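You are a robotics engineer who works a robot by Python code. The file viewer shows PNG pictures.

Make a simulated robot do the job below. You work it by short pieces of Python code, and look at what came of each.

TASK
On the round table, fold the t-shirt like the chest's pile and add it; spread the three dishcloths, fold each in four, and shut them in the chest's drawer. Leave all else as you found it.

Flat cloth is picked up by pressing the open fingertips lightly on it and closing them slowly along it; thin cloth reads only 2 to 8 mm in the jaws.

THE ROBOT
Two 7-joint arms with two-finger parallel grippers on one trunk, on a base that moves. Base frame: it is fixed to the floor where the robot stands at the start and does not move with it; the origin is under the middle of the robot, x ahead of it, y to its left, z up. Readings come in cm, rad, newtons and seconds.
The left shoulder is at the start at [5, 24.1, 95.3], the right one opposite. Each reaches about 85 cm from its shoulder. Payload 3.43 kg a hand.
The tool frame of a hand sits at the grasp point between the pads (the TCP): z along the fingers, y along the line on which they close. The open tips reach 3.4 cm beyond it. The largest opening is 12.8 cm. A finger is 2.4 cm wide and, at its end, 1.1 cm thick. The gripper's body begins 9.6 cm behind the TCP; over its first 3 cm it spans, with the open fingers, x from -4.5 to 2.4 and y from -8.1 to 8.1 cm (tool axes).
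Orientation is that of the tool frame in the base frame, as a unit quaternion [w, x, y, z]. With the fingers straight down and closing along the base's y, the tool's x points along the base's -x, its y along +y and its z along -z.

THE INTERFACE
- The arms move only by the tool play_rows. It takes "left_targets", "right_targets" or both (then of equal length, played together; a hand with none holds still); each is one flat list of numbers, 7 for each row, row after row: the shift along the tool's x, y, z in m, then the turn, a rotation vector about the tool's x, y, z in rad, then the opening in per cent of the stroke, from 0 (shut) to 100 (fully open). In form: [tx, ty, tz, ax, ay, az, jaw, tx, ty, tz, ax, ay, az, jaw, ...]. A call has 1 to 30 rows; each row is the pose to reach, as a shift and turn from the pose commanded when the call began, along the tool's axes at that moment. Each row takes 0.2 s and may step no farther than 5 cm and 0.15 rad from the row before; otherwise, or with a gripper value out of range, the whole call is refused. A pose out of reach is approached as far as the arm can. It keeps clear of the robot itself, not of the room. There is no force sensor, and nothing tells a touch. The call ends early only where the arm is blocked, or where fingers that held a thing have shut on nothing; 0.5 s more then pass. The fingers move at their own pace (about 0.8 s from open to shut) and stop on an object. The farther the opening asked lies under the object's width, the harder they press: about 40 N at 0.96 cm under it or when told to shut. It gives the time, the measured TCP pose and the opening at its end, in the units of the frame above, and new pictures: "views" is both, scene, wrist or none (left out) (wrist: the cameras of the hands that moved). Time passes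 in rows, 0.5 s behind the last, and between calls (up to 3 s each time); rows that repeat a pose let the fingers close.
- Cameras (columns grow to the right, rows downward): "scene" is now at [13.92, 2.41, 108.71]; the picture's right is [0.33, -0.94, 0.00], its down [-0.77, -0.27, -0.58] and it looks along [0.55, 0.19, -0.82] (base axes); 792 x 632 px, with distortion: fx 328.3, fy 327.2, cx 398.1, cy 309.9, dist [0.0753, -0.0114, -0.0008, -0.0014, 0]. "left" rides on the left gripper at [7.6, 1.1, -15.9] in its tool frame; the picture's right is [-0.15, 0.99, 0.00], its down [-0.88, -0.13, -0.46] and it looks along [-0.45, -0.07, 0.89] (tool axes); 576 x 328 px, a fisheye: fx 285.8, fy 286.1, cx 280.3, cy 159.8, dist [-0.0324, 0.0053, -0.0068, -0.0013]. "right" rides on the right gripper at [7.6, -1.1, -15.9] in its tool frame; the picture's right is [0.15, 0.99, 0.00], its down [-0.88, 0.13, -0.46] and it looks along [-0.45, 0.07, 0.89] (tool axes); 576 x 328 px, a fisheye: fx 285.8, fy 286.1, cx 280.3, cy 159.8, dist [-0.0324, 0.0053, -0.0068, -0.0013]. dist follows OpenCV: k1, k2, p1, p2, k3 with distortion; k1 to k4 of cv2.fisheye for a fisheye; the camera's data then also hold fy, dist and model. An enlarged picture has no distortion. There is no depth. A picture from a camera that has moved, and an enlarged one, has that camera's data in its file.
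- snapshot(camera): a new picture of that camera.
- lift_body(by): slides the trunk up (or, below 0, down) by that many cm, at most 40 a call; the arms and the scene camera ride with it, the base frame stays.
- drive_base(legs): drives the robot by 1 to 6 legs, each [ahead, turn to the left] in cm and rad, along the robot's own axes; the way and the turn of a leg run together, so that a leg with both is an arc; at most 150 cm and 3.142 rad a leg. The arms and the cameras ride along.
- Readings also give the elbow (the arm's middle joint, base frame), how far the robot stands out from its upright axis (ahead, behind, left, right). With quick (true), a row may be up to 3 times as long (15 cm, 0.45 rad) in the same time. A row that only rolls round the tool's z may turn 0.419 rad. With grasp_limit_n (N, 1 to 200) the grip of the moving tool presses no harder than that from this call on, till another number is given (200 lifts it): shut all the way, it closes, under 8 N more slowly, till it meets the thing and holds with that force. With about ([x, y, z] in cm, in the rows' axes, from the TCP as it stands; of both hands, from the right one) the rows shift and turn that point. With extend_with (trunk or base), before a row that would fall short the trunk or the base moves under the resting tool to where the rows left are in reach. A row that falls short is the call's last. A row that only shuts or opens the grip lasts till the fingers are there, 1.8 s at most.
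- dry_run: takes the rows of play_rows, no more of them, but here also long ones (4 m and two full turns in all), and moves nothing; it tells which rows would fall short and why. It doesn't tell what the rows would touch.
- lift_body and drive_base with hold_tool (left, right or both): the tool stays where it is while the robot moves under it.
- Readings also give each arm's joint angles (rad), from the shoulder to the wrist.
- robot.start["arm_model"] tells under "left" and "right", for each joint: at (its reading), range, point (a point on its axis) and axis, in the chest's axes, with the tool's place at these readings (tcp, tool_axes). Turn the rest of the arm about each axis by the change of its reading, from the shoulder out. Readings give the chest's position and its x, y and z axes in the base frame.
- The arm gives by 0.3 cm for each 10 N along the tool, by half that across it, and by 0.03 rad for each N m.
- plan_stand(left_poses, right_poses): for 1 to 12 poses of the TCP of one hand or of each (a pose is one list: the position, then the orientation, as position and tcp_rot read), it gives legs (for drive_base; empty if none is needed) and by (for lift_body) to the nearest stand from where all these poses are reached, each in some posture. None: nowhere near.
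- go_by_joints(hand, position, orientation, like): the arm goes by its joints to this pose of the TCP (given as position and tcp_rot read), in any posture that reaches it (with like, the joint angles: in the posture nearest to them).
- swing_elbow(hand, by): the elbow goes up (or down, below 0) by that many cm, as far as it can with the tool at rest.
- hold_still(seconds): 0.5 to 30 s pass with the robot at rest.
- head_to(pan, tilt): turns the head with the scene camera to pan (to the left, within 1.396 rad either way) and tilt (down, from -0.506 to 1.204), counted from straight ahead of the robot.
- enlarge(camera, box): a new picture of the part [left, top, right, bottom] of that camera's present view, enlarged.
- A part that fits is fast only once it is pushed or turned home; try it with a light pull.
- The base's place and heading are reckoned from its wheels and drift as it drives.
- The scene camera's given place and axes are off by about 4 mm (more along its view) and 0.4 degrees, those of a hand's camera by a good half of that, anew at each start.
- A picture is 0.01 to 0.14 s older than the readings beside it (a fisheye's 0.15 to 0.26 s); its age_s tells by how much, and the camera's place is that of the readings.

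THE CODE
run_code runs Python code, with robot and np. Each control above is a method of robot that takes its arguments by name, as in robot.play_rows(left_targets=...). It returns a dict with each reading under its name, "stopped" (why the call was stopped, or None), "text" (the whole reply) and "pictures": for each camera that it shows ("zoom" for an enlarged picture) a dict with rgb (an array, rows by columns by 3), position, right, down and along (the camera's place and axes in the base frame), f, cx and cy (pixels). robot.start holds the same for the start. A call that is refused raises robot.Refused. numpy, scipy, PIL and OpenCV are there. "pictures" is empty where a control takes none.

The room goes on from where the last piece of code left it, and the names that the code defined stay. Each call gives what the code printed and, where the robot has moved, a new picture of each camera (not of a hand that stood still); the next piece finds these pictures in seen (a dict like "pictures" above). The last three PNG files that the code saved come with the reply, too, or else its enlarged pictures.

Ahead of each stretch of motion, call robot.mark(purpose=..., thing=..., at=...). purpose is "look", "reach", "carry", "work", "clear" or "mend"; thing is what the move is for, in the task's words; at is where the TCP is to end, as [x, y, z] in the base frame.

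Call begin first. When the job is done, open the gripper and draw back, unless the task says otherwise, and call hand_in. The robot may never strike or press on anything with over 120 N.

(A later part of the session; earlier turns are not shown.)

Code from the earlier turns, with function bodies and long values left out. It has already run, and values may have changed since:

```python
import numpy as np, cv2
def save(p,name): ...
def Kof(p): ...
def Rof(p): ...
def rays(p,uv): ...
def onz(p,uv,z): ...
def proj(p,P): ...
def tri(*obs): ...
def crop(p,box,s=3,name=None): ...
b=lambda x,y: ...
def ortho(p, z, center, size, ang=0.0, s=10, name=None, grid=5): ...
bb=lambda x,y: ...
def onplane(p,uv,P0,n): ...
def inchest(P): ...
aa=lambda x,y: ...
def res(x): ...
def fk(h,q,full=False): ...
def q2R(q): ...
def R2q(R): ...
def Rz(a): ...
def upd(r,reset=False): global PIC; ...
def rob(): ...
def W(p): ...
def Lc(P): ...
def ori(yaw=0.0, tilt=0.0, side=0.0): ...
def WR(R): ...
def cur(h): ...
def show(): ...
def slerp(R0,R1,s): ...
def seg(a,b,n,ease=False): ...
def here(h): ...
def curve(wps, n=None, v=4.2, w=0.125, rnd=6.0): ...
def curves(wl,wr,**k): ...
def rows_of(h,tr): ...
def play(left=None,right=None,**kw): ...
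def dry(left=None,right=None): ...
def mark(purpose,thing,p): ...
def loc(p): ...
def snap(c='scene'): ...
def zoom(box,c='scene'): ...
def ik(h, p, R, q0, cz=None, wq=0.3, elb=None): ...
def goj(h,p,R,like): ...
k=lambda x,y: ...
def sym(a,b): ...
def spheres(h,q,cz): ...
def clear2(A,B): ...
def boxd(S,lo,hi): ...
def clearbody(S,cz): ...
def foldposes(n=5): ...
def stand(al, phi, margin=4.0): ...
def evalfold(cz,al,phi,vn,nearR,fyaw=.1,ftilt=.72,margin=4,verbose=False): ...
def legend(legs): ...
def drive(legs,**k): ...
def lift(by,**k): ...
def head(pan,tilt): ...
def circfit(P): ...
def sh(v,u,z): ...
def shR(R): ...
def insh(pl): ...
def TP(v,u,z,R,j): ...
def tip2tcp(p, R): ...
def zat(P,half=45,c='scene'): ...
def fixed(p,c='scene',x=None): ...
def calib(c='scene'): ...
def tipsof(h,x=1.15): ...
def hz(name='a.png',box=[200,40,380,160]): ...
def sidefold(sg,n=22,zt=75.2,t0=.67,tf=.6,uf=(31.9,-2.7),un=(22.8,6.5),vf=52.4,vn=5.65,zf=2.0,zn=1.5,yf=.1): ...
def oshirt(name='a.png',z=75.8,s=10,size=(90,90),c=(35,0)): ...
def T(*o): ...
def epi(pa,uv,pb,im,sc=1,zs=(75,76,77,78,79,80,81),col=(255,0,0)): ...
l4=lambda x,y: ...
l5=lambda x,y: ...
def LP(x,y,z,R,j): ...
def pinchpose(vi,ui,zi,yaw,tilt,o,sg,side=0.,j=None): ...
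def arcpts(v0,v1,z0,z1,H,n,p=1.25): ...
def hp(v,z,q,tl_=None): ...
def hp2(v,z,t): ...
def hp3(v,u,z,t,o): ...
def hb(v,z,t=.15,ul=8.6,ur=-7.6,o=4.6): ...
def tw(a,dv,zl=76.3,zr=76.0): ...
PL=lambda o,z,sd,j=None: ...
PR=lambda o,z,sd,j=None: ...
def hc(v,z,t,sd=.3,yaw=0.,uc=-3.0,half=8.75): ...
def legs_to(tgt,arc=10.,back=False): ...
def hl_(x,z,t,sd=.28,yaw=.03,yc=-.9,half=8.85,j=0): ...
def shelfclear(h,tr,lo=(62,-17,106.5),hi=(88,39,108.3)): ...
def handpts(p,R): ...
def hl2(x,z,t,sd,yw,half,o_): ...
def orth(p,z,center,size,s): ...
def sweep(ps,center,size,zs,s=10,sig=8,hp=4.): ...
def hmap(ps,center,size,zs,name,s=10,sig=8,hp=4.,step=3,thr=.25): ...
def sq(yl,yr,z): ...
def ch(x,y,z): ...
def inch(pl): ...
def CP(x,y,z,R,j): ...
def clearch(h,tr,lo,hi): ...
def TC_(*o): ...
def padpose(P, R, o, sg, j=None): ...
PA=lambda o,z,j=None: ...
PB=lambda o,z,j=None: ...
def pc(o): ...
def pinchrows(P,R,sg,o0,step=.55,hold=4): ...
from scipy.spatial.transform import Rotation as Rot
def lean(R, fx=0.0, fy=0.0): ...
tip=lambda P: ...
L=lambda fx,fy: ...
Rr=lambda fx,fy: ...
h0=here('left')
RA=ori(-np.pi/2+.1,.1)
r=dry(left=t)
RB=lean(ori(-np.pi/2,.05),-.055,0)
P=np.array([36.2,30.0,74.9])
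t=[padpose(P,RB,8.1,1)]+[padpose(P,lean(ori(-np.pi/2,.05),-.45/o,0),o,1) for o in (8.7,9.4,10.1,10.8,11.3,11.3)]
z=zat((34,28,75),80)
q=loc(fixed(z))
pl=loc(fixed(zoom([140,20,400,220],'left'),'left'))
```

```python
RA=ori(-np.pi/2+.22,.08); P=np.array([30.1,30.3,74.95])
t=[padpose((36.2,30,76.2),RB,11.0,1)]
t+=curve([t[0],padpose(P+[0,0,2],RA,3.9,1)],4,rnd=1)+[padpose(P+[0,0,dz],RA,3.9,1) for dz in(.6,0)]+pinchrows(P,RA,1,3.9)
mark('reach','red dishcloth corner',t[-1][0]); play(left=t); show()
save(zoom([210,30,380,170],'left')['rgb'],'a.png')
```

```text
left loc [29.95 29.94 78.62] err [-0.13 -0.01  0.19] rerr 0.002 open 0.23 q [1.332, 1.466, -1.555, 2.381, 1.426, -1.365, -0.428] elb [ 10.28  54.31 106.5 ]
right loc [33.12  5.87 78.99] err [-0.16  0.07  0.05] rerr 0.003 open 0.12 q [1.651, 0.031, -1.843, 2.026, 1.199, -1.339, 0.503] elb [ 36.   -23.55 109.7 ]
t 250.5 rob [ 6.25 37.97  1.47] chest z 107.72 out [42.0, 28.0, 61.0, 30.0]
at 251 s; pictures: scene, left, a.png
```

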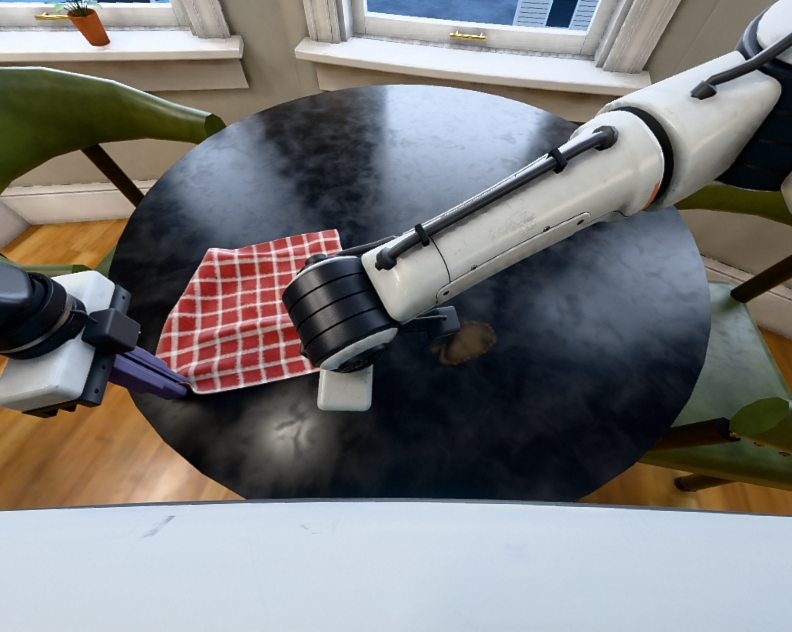

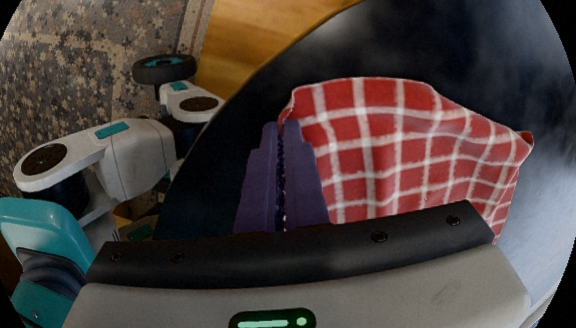

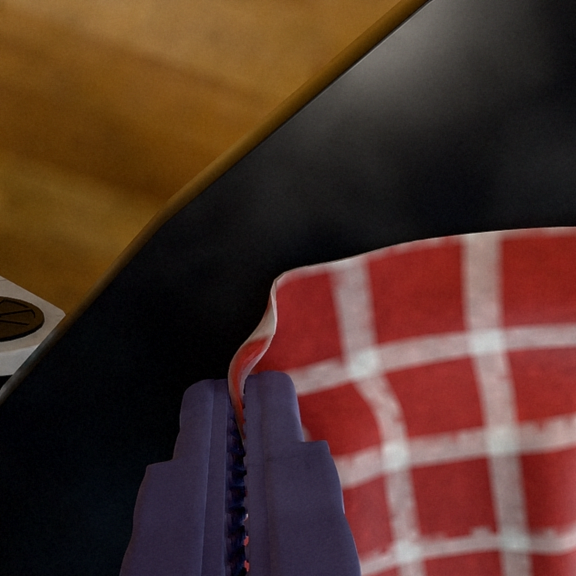

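```python
Lf=lambda fx,fy:lean(ori(-np.pi/2,0),fx,fy)
wl=[here('left'),LP(37,30.8,86,Lf(.15,-.1),0),LP(62,31.0,106,Lf(.5,-.1),0)]
wr=[here('right'),LP(39,5.4,86,Rr(.3,.1),0),LP(62,5.4,106,Rr(.5,.15),0)]
tl,tr=curves(wl,wr,v=3.5,w=.1,rnd=3); print(len(tl))
print([round(float(np.linalg.norm(tip(a)-tip(b))),1) for a,b in zip(tl,tr)])
r=dry(left=tl,right=tr)
if 'every row' in r['text']:
    mark('work','red dishcloth',tl[-1][0]); play(left=tl,right=tr); show()
    z=zat((62,19,90),150); save(z['rgb'],'a.png')
```

```text
14
[23.9, 23.9, 24.0, 24.0, 24.0, 23.9, 23.9, 23.9, 23.9, 23.8, 23.8, 23.8, 23.8, 23.8]
every row is in reach
left loc [ 60.23  30.69 109.17] err [-0.12  0.09  0.09] rerr 0.005 open 0.23 q [1.864, 0.838, -1.292, 1.358, 1.494, -1.614, -1.045] elb [ 26.22  45.43 114.6 ]
right loc [ 60.17   6.07 109.15] err [-0.16  0.08  0.04] rerr 0.004 open 0.12 q [1.986, -0.045, -1.478, 0.946, 1.525, -1.478, -0.557] elb [ 33.16 -21.21 120.3 ]
t 253.9 rob [ 6.25 37.97  1.47] chest z 107.71 out [63.0, 28.0, 52.0, 29.0]
at 254 s; pictures: scene, right, left, a.png
```

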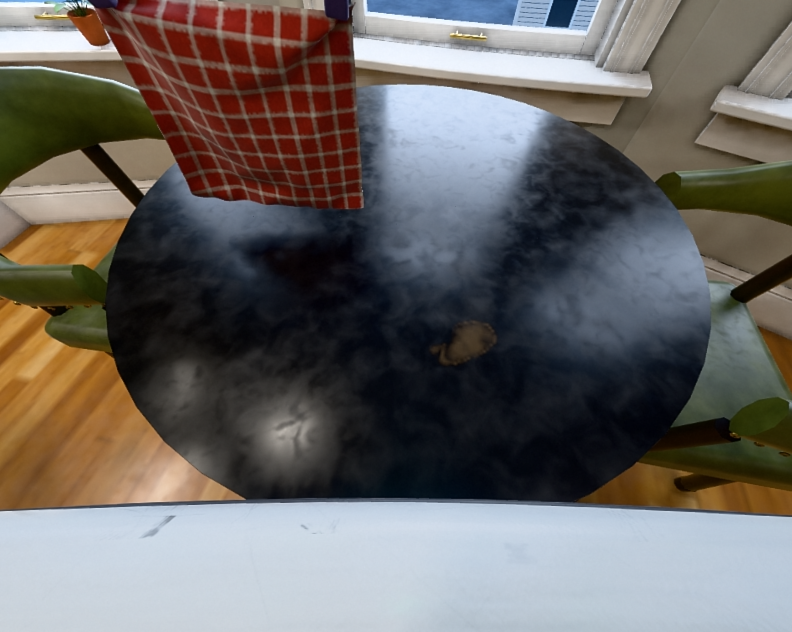

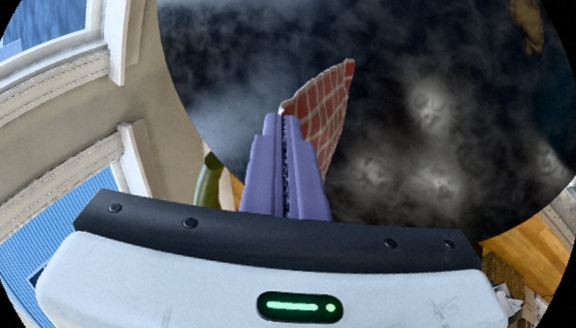

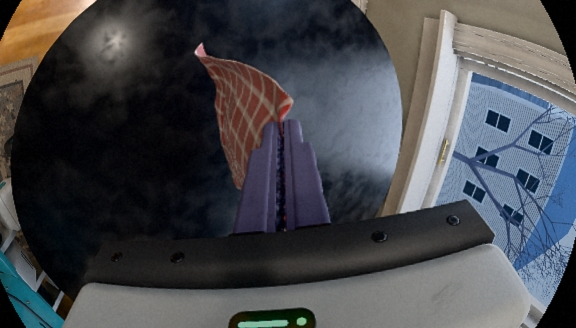

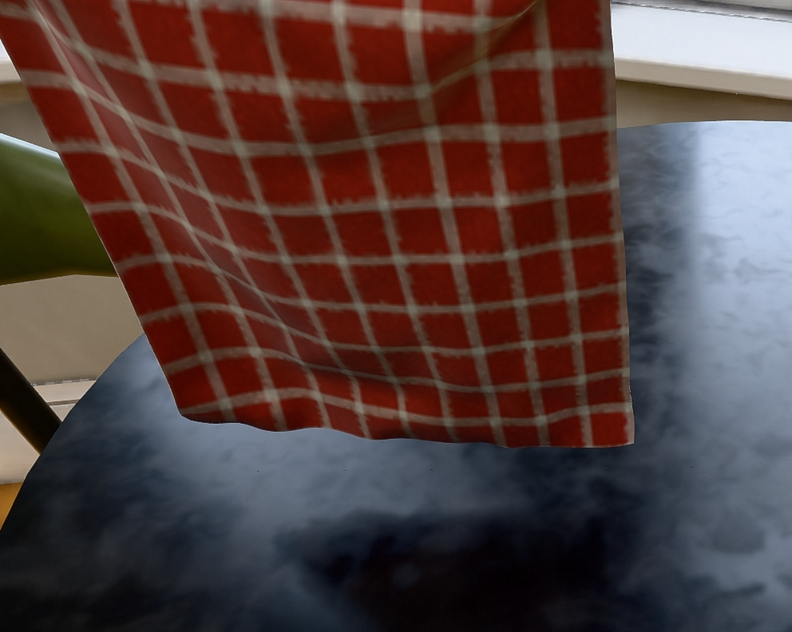

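```python
za=zoom([160,120,380,260]); save(za['rgb'],'a.png'); zl=zoom([170,20,350,200],'left'); zr=zoom([230,20,410,200],'right'); save(np.hstack([zl['rgb'],zr['rgb']]),'b.png')
```

```text
at 257 s; pictures: a.png, b.png
```

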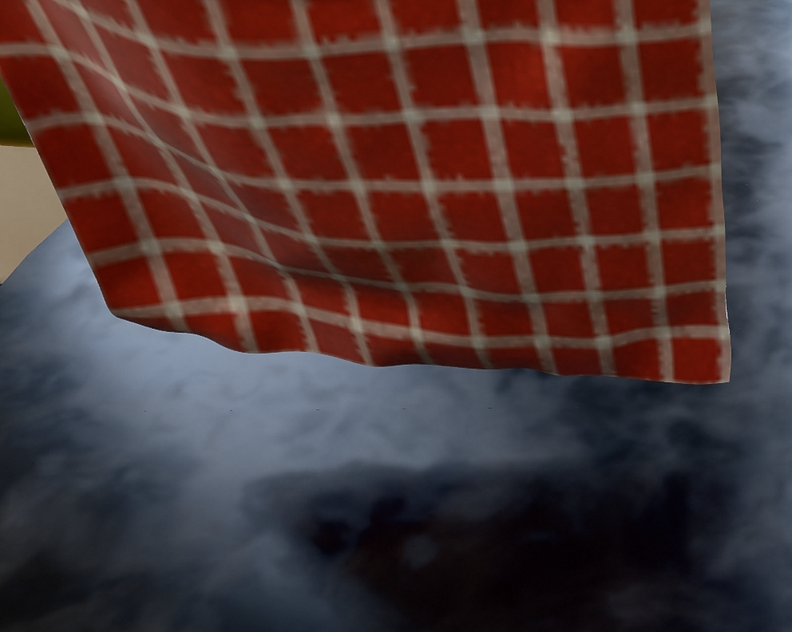

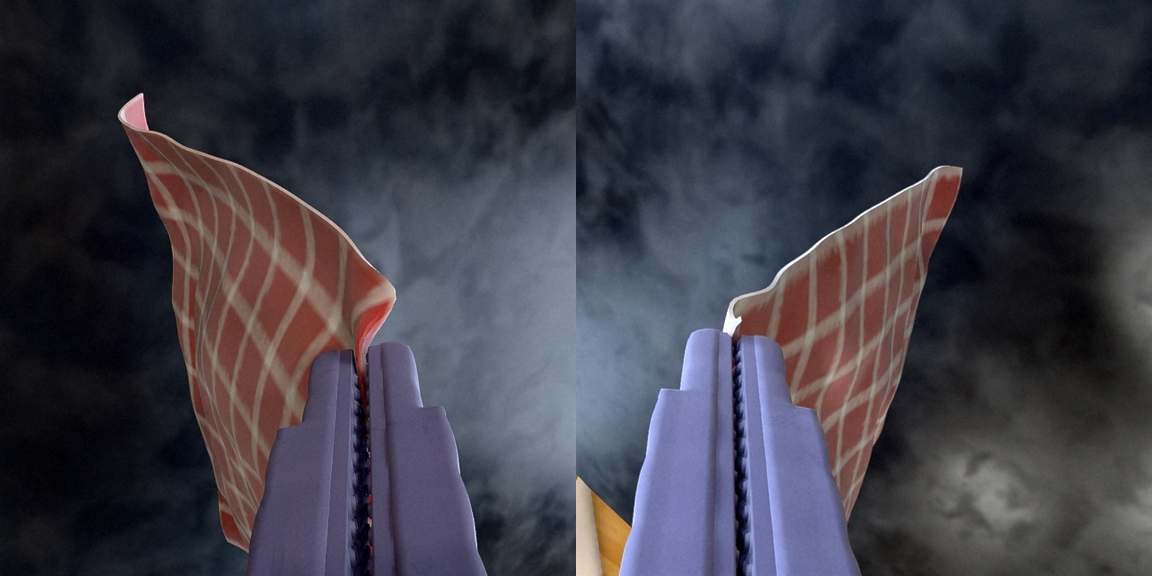

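```python
wl=[here('left'),LP(68,31.8,104.5,Lf(.62,-.1),0),LP(61,31.8,100.5,Lf(.55,-.1),0),LP(36,31.8,76.8,Lf(.25,-.1),0),LP(33,31.8,75.5,Lf(.2,-.1),0)]
wr=[here('right'),LP(68,4.0,104.5,Rr(.62,.15),0),LP(61,4.0,100.5,Rr(.55,.15),0),LP(36.3,4.0,76.8,Rr(.3,.1),0),LP(33.5,4.0,75.5,Rr(.25,.1),0)]
tl,tr=curves(wl,wr,v=2.8,w=.1,rnd=2.5); print(len(tl))
print([round(float(np.linalg.norm(tip(a)-tip(b))),1) for a,b in zip(tl,tr)])
r=dry(left=tl,right=tr)
if 'every row' in r['text']:
    mark('work','red dishcloth',tl[-1][0]); play(left=tl,right=tr); show()
    z=zat((46,19,75),150); q=loc(fixed(z)); o=ortho(q,75.2,(46,20),(44,40),0,20,'a.png',5)
```

```text
19
[24.5, 25.5, 26.0, 26.0, 26.0, 26.0, 26.0, 26.1, 26.1, 26.1, 26.1, 26.2, 26.2, 26.2, 26.2, 26.3, 26.3, 26.3, 26.3]
every row is in reach
left loc [32.23 31.11 78.94] err [-0.09 -0.28  0.01] rerr 0.014 open 0.23 q [1.276, 1.587, -1.529, 2.424, 1.297, -1.183, -0.695] elb [  6.71  54.77 107.3 ]
right loc [32.56  4.79 79.  ] err [-0.09  0.37  0.11] rerr 0.011 open 0.12 q [1.616, 0.094, -1.81, 2.056, 1.22, -1.344, 0.456] elb [ 36.   -25.56 108.7 ]
t 262.3 rob [ 6.25 37.97  1.47] chest z 107.7 out [42.0, 28.0, 61.0, 32.0]
at 262 s; pictures: scene, right, left, a.png
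```

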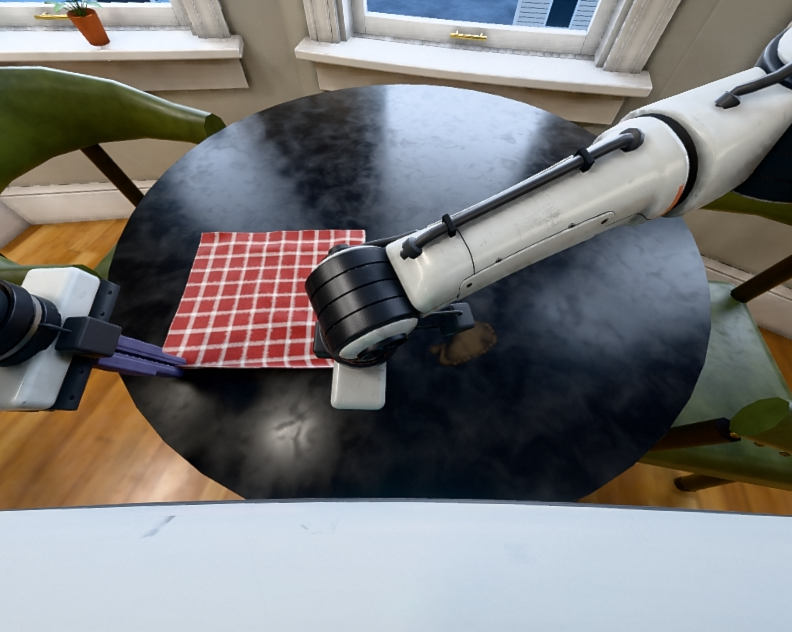

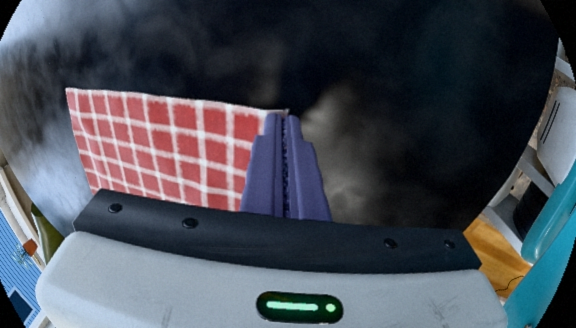

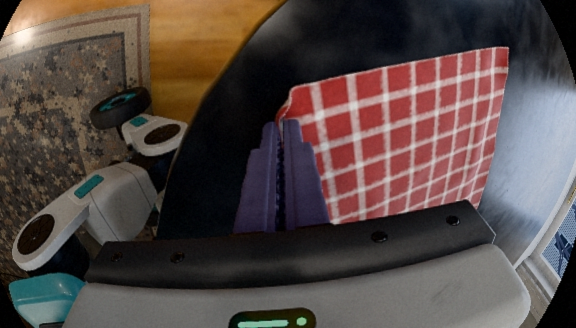

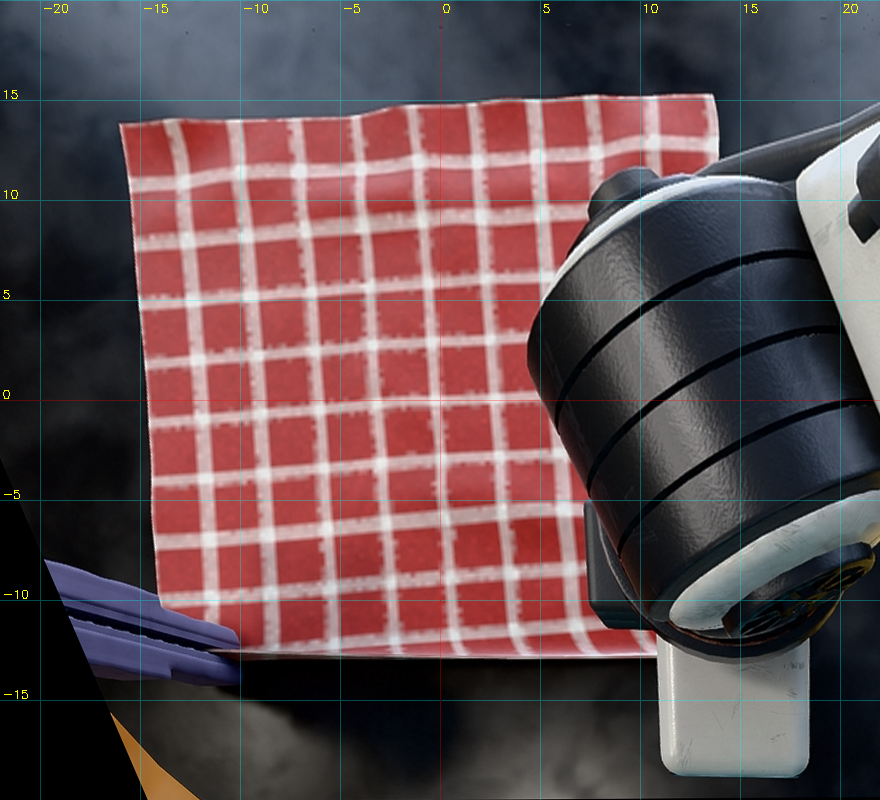

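```python
def rel(h,x,y,Rf,sg,fy,yy):
    R0=Rf(.2,fy); out=[padpose((x,y,75.5),R0,o,sg) for o in (1.3,2.4)]
    out+=[padpose((x-d,y,75.5),Rf(.1,fy),3.2,sg) for d in (.8,2.2,3.6)]
    return out
tl=rel('left',33.0,31.6,Lf,1,-.1,0); tr=rel('right',33.5,4.2,Rr,-1,.1,0)
RBg=lean(ori(-np.pi/2+.05,0),0,-.1); RDg=lean(ori(np.pi/2+.05,0),0,.45)
a,b=curves([tl[-1],padpose((29,31.8,81),Lf(.1,-.1),3.9,1),padpose((42,33,86),Lf(.1,-.1),3.9,1)],[tr[-1],padpose((29.5,4,81),Rr(.1,.1),3.9,-1),padpose((42,2,86),Rr(.1,.3),3.9,-1)],v=3.5,rnd=3)
tl+=a; tr+=b
r=dry(left=tl,right=tr); print(len(tl))
r2=dry(left=[padpose((57.4,34,74.95),RBg,3.9,-1)],right=[padpose((58.7,7.4,74.95),RDg,3.9,1)])
if 'every row' in r['text']:
    mark('clear','red dishcloth',tl[-1][0]); play(left=tl,right=tr); show()
    z=zat((46,19,75),150); q=loc(fixed(z)); o=ortho(q,75.2,(46,20),(44,40),0,20,'a.png',5)
```

```text
left hand would fall short: row 6, 7 (row 6: joint 4 at its end (1 is at the shoulder); short by 0.9 cm and 0.0 rad; another posture of the arm reaches the last pose; with extend_with the robot looks for a place from which the rows are in reach)
12
every row is in reach
at 262 s; pictures: scene
```

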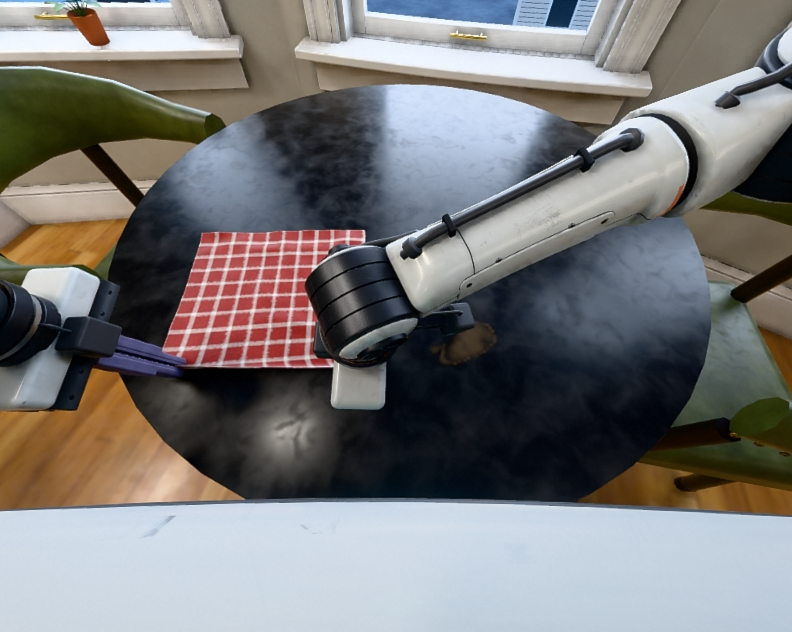

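```python
def rel(x,y,Rf,sg,fy):
    out=[padpose((x,y,75.5),Rf(fx,fy*k),o,sg) for o,fx,k in ((1.3,.13,.7),(2.2,.06,1))]
    out+=[padpose((x-d,y,75.45),Rf(0,fy),2.6,sg) for d in (.8,2.2,3.6)]
    return out
tl=rel(33.0,31.4,Lf,1,-.25); tr=rel(33.5,4.2,Rr,-1,.12)
a,b=curves([tl[-1],padpose((29.5,31.8,81),Lf(-.05,-.25),3.2,1),padpose((42,33,86),Lf(.0,-.15),3.9,1)],[tr[-1],padpose((29.8,4,81),Rr(0,.12),3.2,-1),padpose((42,2,86),Rr(.0,.3),3.9,-1)],v=3.5,rnd=3)
tl+=a; tr+=b
r=dry(left=tl,right=tr); print(len(tl))
if 'every row' in r['text']:
    mark('clear','red dishcloth',tl[-1][0]); play(left=tl,right=tr); show()
    z=zat((46,19,75),150); q=loc(fixed(z)); o=ortho(q,75.2,(46,20),(44,40),0,20,'a.png',5)
```

```text
every row is in reach
12
left loc [39.92 32.42 89.62] err [-0.13  0.05  0.09] rerr 0.004 open 3.93 q [1.604, 1.292, -1.435, 1.958, 1.763, -1.628, -0.883] elb [ 15.64  52.94 108.3 ]
right loc [39.96  2.17 89.67] err [-0.09  0.08  0.08] rerr 0.003 open 3.91 q [1.646, 0.382, -1.51, 1.831, 1.696, -1.34, -0.126] elb [ 34.34 -34.25 110.  ]
t 265.1 rob [ 6.26 37.97  1.47] chest z 107.65 out [46.0, 28.0, 60.0, 39.0]
at 265 s; pictures: scene, right, left, a.png
```

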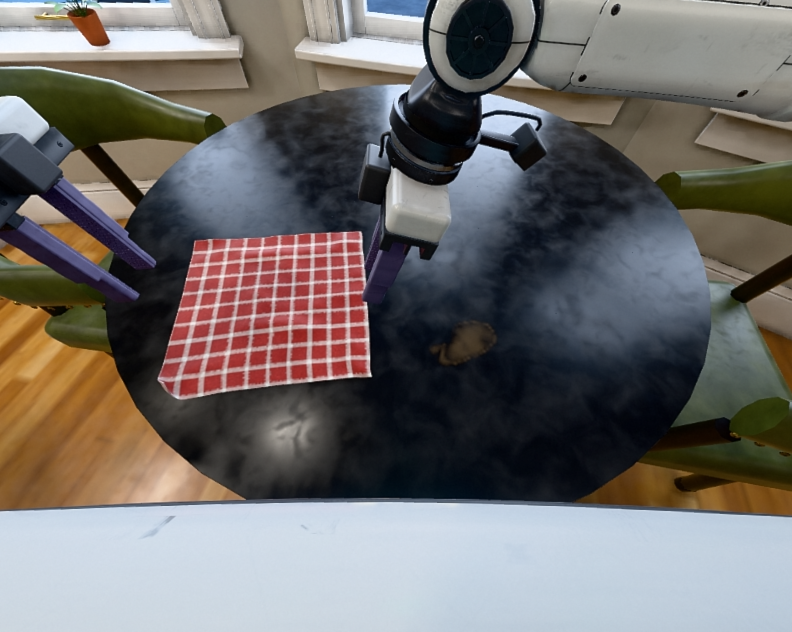

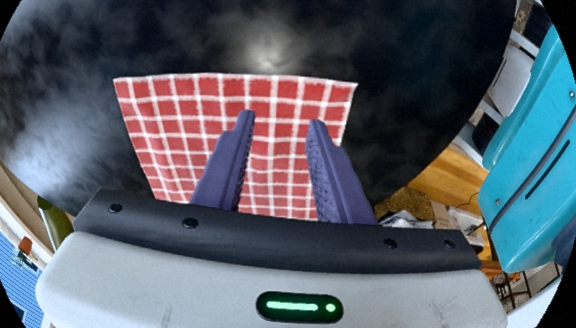

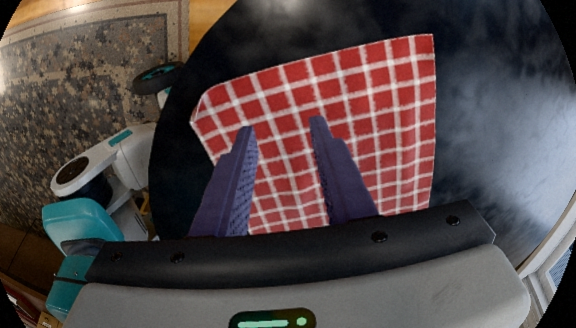

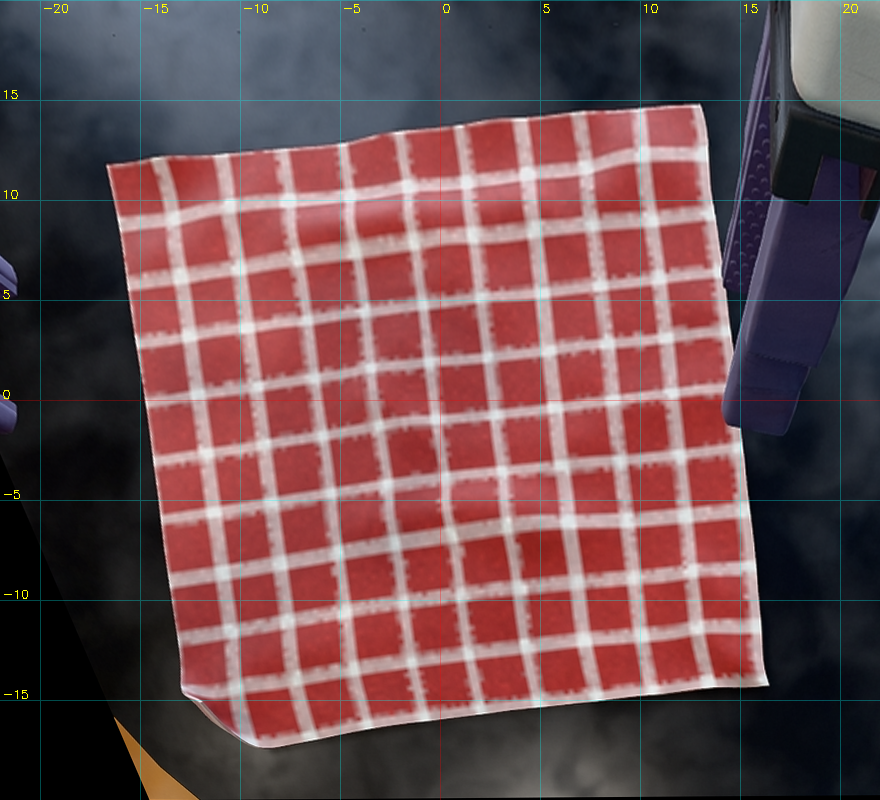

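```python
an=.115; e1=np.array([np.cos(an),np.sin(an),0]); e2=np.array([-np.sin(an),np.cos(an),0])
Bc=np.array([57.75,36.65,0]); Dc=np.array([60.8,7.0,0]); Cc=np.array([31.75,3.6,0]); Ac=np.array([28.4,32.6,0]); Z=np.array([0,0,1.])
def oc(side,tilt,fx,an):  # closing axis along e1; side=+1 left hand (points right), -1 right hand; tips lean inward by tilt, ahead by fx
    return Rot.from_rotvec([0,0,an]).as_matrix()@lean(ori(-side*np.pi/2,tilt),fx,0)
RBg=oc(1,.12,.008,an); RDg=oc(-1,.42,.008,an)
PB=Bc-2.4*e1-1.1*e2+74.92*Z; PD=Dc-2.4*e1+0.9*e2+74.9*Z
tl,tr=curves([here('left'),padpose(PB+5*Z-1*e1,RBg,3.7,-1),padpose(PB+2*Z,RBg,3.7,-1)],[here('right'),padpose(PD+5*Z-e1,RDg,3.7,1),padpose(PD+2*Z,RDg,3.7,1)],v=3,rnd=3)
tl+=[padpose(PB+dz*Z,RBg,3.7,-1) for dz in(.6,0)]+pinchrows(PB,RBg,-1,3.7)
tr+=[padpose(PD+dz*Z,RDg,3.7,1) for dz in(.6,0)]+pinchrows(PD,RDg,1,3.7)
r=dry(left=tl,right=tr); print(len(tl))
if 'every row' in r['text']:
    mark('reach','red dishcloth far corners',tl[-1][0]); play(left=tl,right=tr); show(); hz('a.png',[200,30,380,170])
```

```text
every row is in reach
20
left loc [55.61 34.82 78.76] err [-0.02  0.03  0.33] rerr 0.005 open 0.41 q [1.395, 0.871, -1.459, 1.23, 1.573, -1.45, -1.107] elb [ 26.35  46.14 104.1 ]
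right loc [58.37  7.44 78.74] err [-0.05  0.14  0.27] rerr 0.007 open 0.16 q [1.41, -0.07, -1.499, 0.648, 1.768, -1.251, -1.044] elb [ 35.39 -20.39 102.9 ]
t 269.3 rob [ 6.25 37.97  1.47] chest z 107.67 out [66.0, 28.0, 53.0, 30.0]
at 269 s; pictures: scene, right, left, a.png
```

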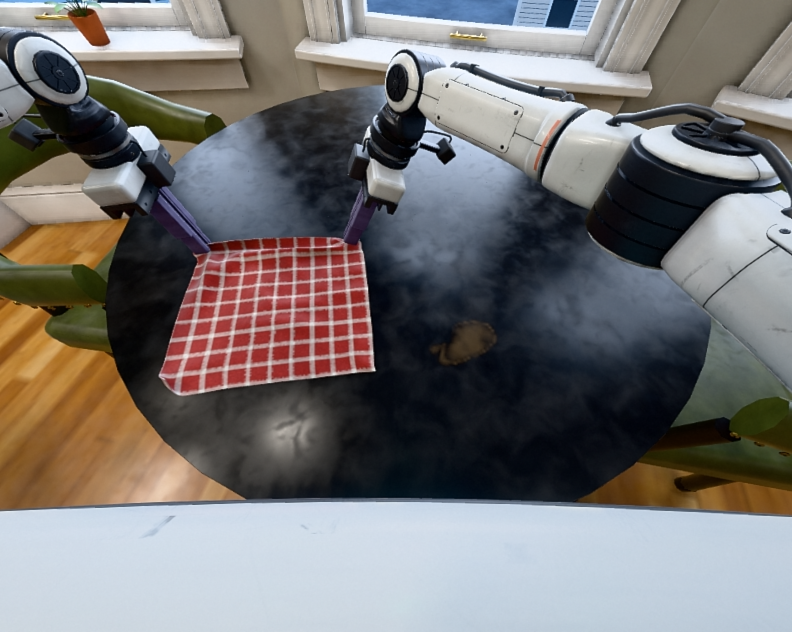

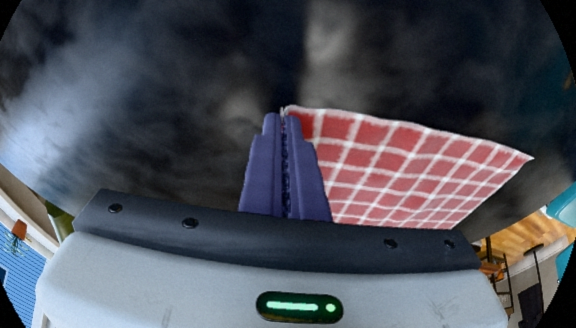

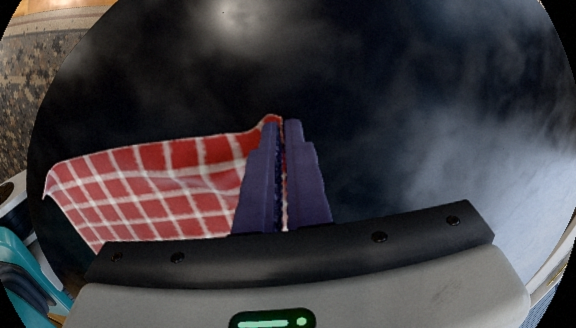

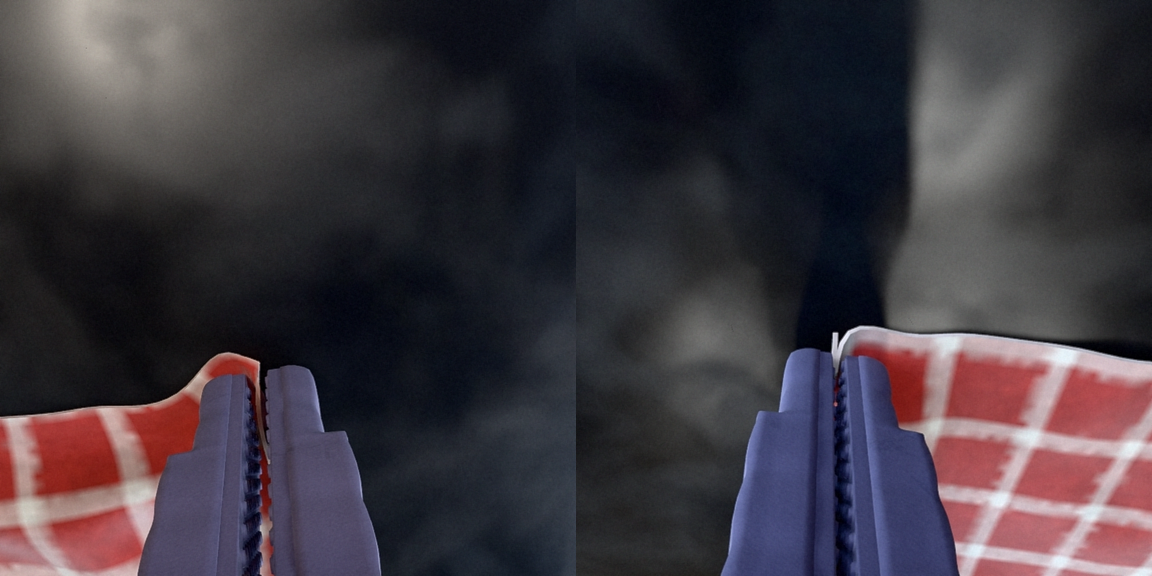

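```python
z=zat((46,19,75),150); q=loc(fixed(z)); o=ortho(q,75.2,(46,20),(44,40),0,20,'a.png',5)
save(zoom([170,215,250,279])['rgb'],'b.png'); save(zoom([310,205,390,269])['rgb'],'c.png')
```

```text
at 269 s; pictures: a.png, b.png, c.png
```

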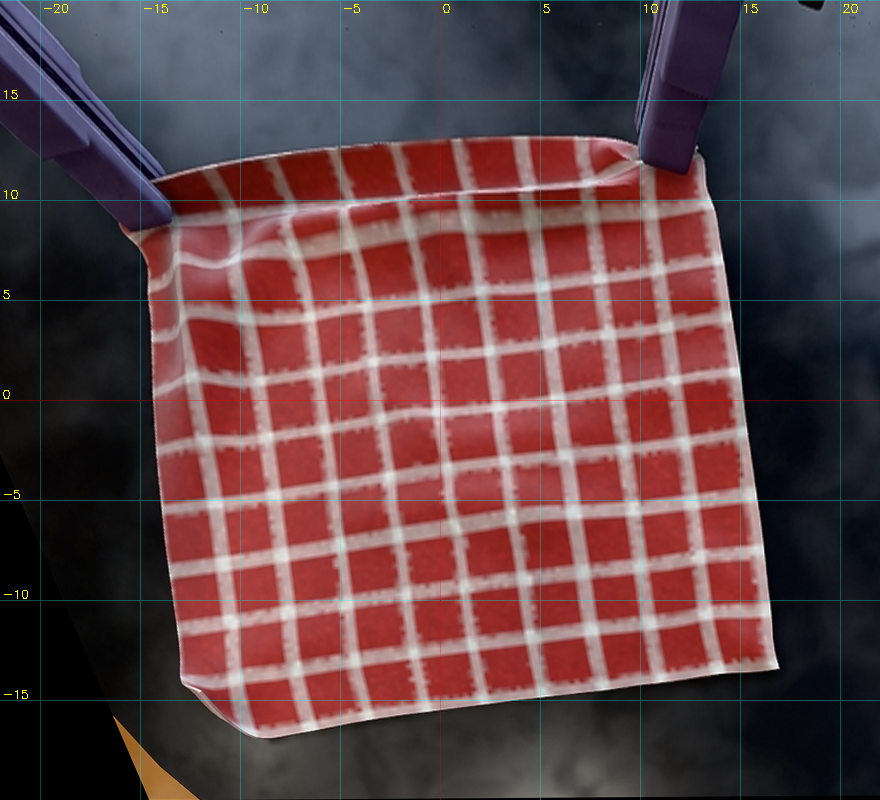

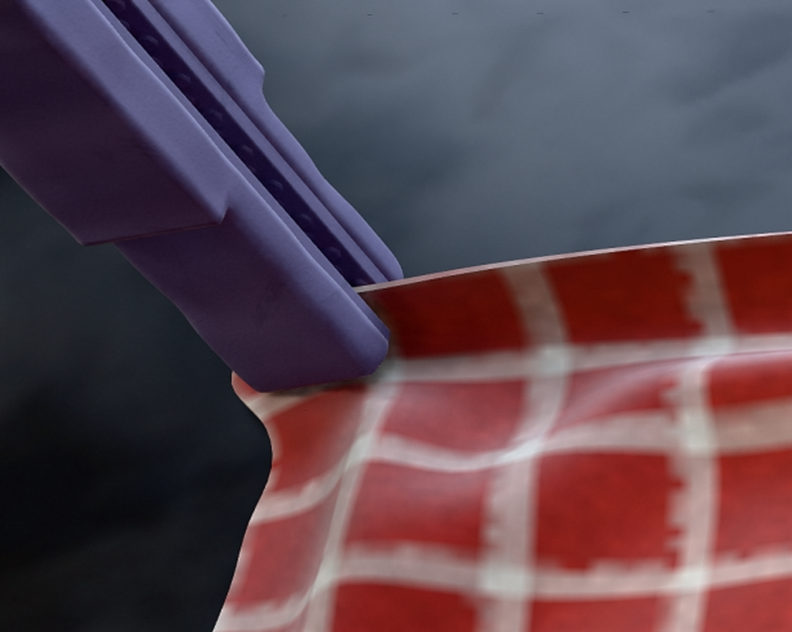

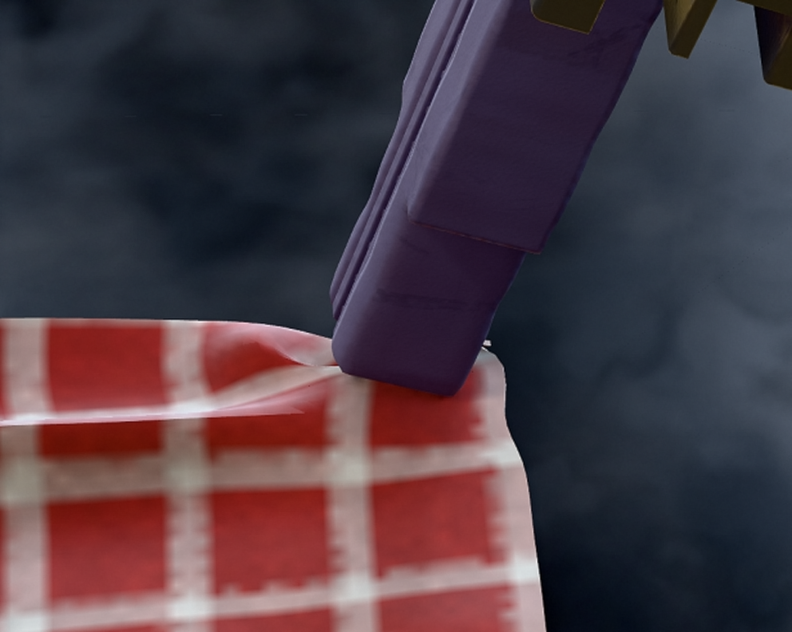

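```python
TL=np.array([31.9,32.2,75.9]); TR=np.array([35.0,4.45,75.7])
def foldpath(P0,P1,Rf,H,n,j=0):
    s=np.linspace(0,1,200); zt=np.minimum(s,1-s)*2
    from scipy.ndimage import gaussian_filter1d as gf
    zt=gf(np.r_[-zt[::-1][:-1],zt,-zt[::-1][1:]],10)[199:399]; zt/=zt.max()
    u=np.linspace(0,1,n+1)[1:]; u=0.55*u+0.45*(1-np.cos(np.pi*u))/2
    return [LP(*(P0+(P1-P0)*k+Z*H*np.interp(k,s,zt)),Rf(k),j) for k in u]
tl=foldpath(PB+.4*Z,TL,lambda k:oc(1,.12+.1*k,.35*k,an),9.6,14)
tr=foldpath(PD+.4*Z,TR,lambda k:oc(-1,.42-.15*k,.35*k,an),9.6,14)
print([round(float(np.linalg.norm(tip(a)-tip(b))),1) for a,b in zip(tl,tr)], np.linalg.norm(tip(here('left'))-tip(here('right'))))
r=dry(left=tl,right=tr)
if 'every row' in r['text']:
    mark('work','red dishcloth first fold',tl[-1][0]); play(left=tl,right=tr); show(); 
    z=zat((40,19,75),150); q=loc(fixed(z)); o=ortho(q,75.2,(40,20),(44,40),0,20,'a.png',5); Zl,Zr=hz('b.png',[130,10,430,230])
```

```text
[25.8, 25.8, 25.7, 25.7, 25.6, 25.6, 25.6, 25.7, 25.7, 25.7, 25.7, 25.7, 25.7, 25.7] 25.847514598911566
left hand would fall short: row 14 (row 14: joint 4 at its end (1 is at the shoulder); short by 0.8 cm and 0.017 rad; the last pose is in reach with the trunk moved by 5.0 cm; with extend_with the robot looks for a place from which the rows are in reach)
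at 269 s; pictures: scene
```

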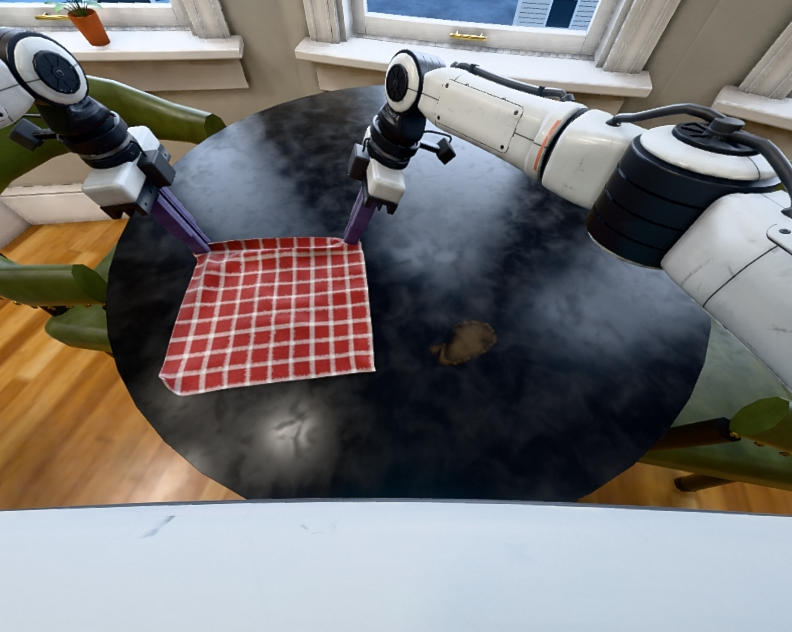

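```python
tl=foldpath(PB+.4*Z,TL,lambda k:oc(1,.12+.2*k,.22*k,an),9.6,14)
r=dry(left=tl,right=tr)
if 'every row' in r['text']:
    mark('work','red dishcloth first fold',tl[-1][0]); play(left=tl,right=tr); show(); 
    z=zat((40,19,75),150); q=loc(fixed(z)); o=ortho(q,75.2,(40,20),(44,40),0,20,'a.png',5); Zl,Zr=hz('b.png',[130,10,430,230])
```

```text
every row is in reach
left loc [30.79 32.6  79.45] err [-0.33  0.51  0.05] rerr 0.002 open 0.18 q [1.243, 1.787, -1.55, 2.389, 1.511, -0.944, -0.911] elb [  0.6   54.95 109.2 ]
right loc [33.3   5.   79.16] err [-0.45  0.49  0.09] rerr 0.003 open 0.16 q [1.513, 0.269, -1.784, 2.189, 0.976, -1.251, 0.298] elb [ 35.02 -30.53 105.5 ]
t 272.6 rob [ 6.73 38.19  1.47] chest z 107.64 out [42.0, 28.0, 61.0, 37.0]
at 273 s; pictures: scene, right, left, a.png, b.png
```

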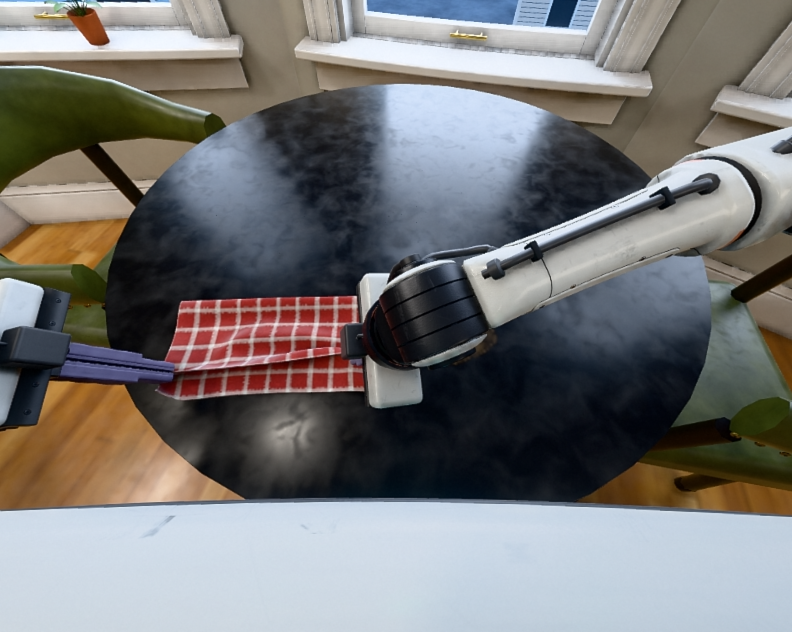

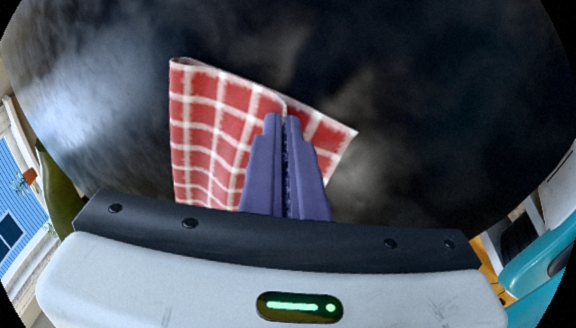

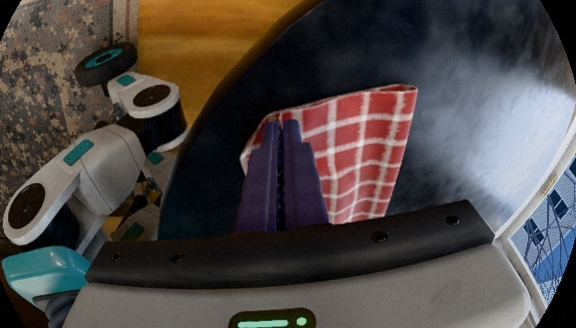

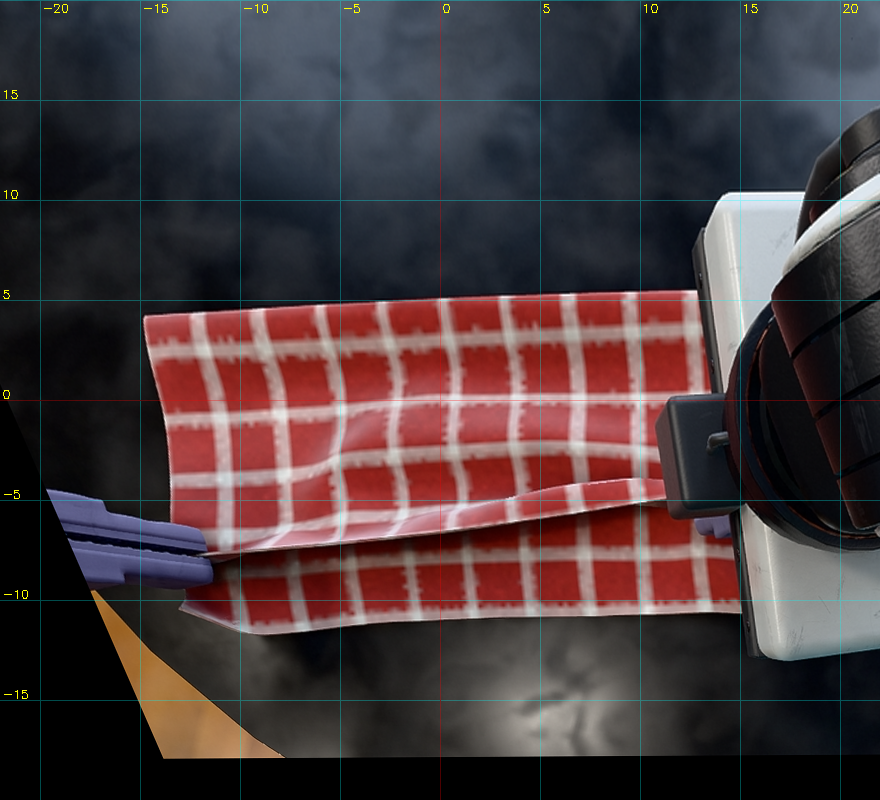

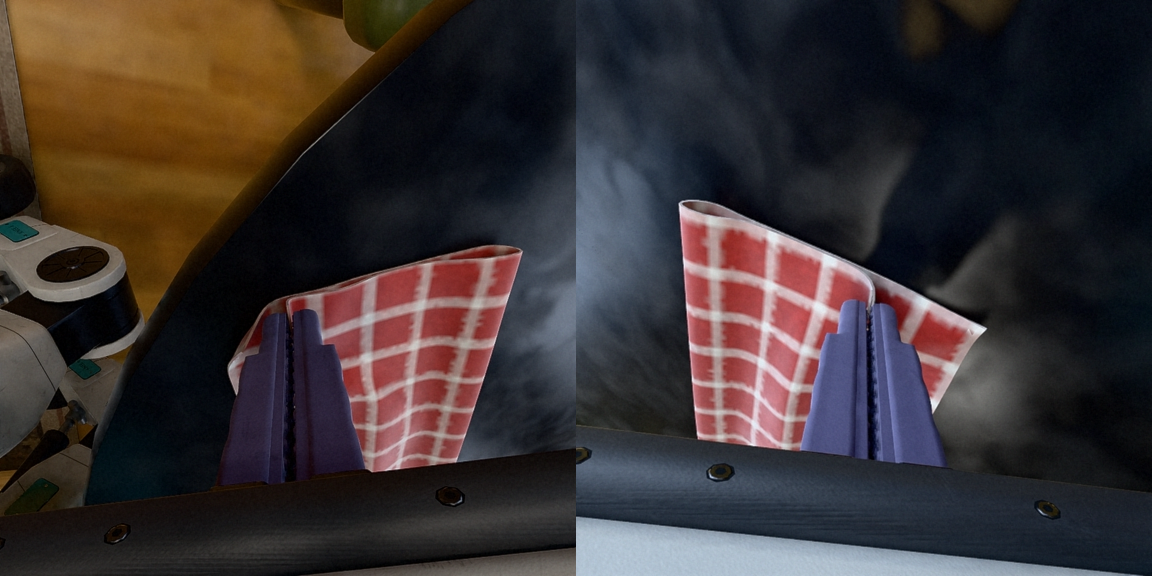

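```python
from scipy.spatial.transform import Slerp
an2=.04; f1=np.array([np.cos(an2),np.sin(an2),0])
FL=np.array([42.9,33.2,75.2]); FR=np.array([44.3,5.3,75.2])
def arcp(F,r,ph): return F-f1*r*np.cos(ph)+Z*r*np.sin(ph)
prof=[(11.0,.2),(11.2,.5),(11.6,.85),(12.2,1.15),(12.5,1.3),(12.4,1.22),(12.0,1.0),(11.8,.75),(11.7,.5),(11.8,.28),(12.0,.13),(12.25,.055)]
tl=[LP(*arcp(FL,r,ph),oc(1,.32,.15*(1-ph/1.4),an2+.03),0) for r,ph in prof]
tr=[LP(*arcp(FR,r,ph),oc(-1,.27,.33*(1-ph/2.),an2+.03),0) for r,ph in prof]
print([round(float(np.linalg.norm(tip(a)-tip(b))),1) for a,b in zip(tl,tr)], np.linalg.norm(tip(here('left'))-tip(here('right'))))
r=dry(left=tl,right=tr)
if 'every row' in r['text']:
    mark('mend','red dishcloth first fold',tl[-1][0]); play(left=tl,right=tr); show(); 
    z=zat((40,19,75),150); q=loc(fixed(z)); o=ortho(q,75.2,(40,20),(44,40),0,20,'a.png',5); Zl,Zr=hz('b.png',[130,10,430,230])
```

```text
[25.7, 25.7, 25.7, 25.7, 25.7, 25.7, 25.7, 25.7, 25.7, 25.7, 25.7, 25.7] 25.72415981857967
every row is in reach
left loc [29.77 33.08 79.48] err [-0.39  0.43  0.05] rerr 0.003 open 0.18 q [1.3, 1.773, -1.576, 2.351, 1.602, -1.038, -0.995] elb [  0.81  54.97 108.8 ]
right loc [30.52  5.48 79.31] err [-0.41  0.54  0.04] rerr 0.006 open 0.16 q [1.522, 0.206, -1.791, 2.229, 0.984, -1.306, 0.443] elb [ 35.35 -28.59 105.8 ]
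t 275.4 rob [ 6.73 38.18  1.47] chest z 107.69 out [42.0, 28.0, 61.0, 35.0]
at 275 s; pictures: scene, right, left, a.png, b.png
```

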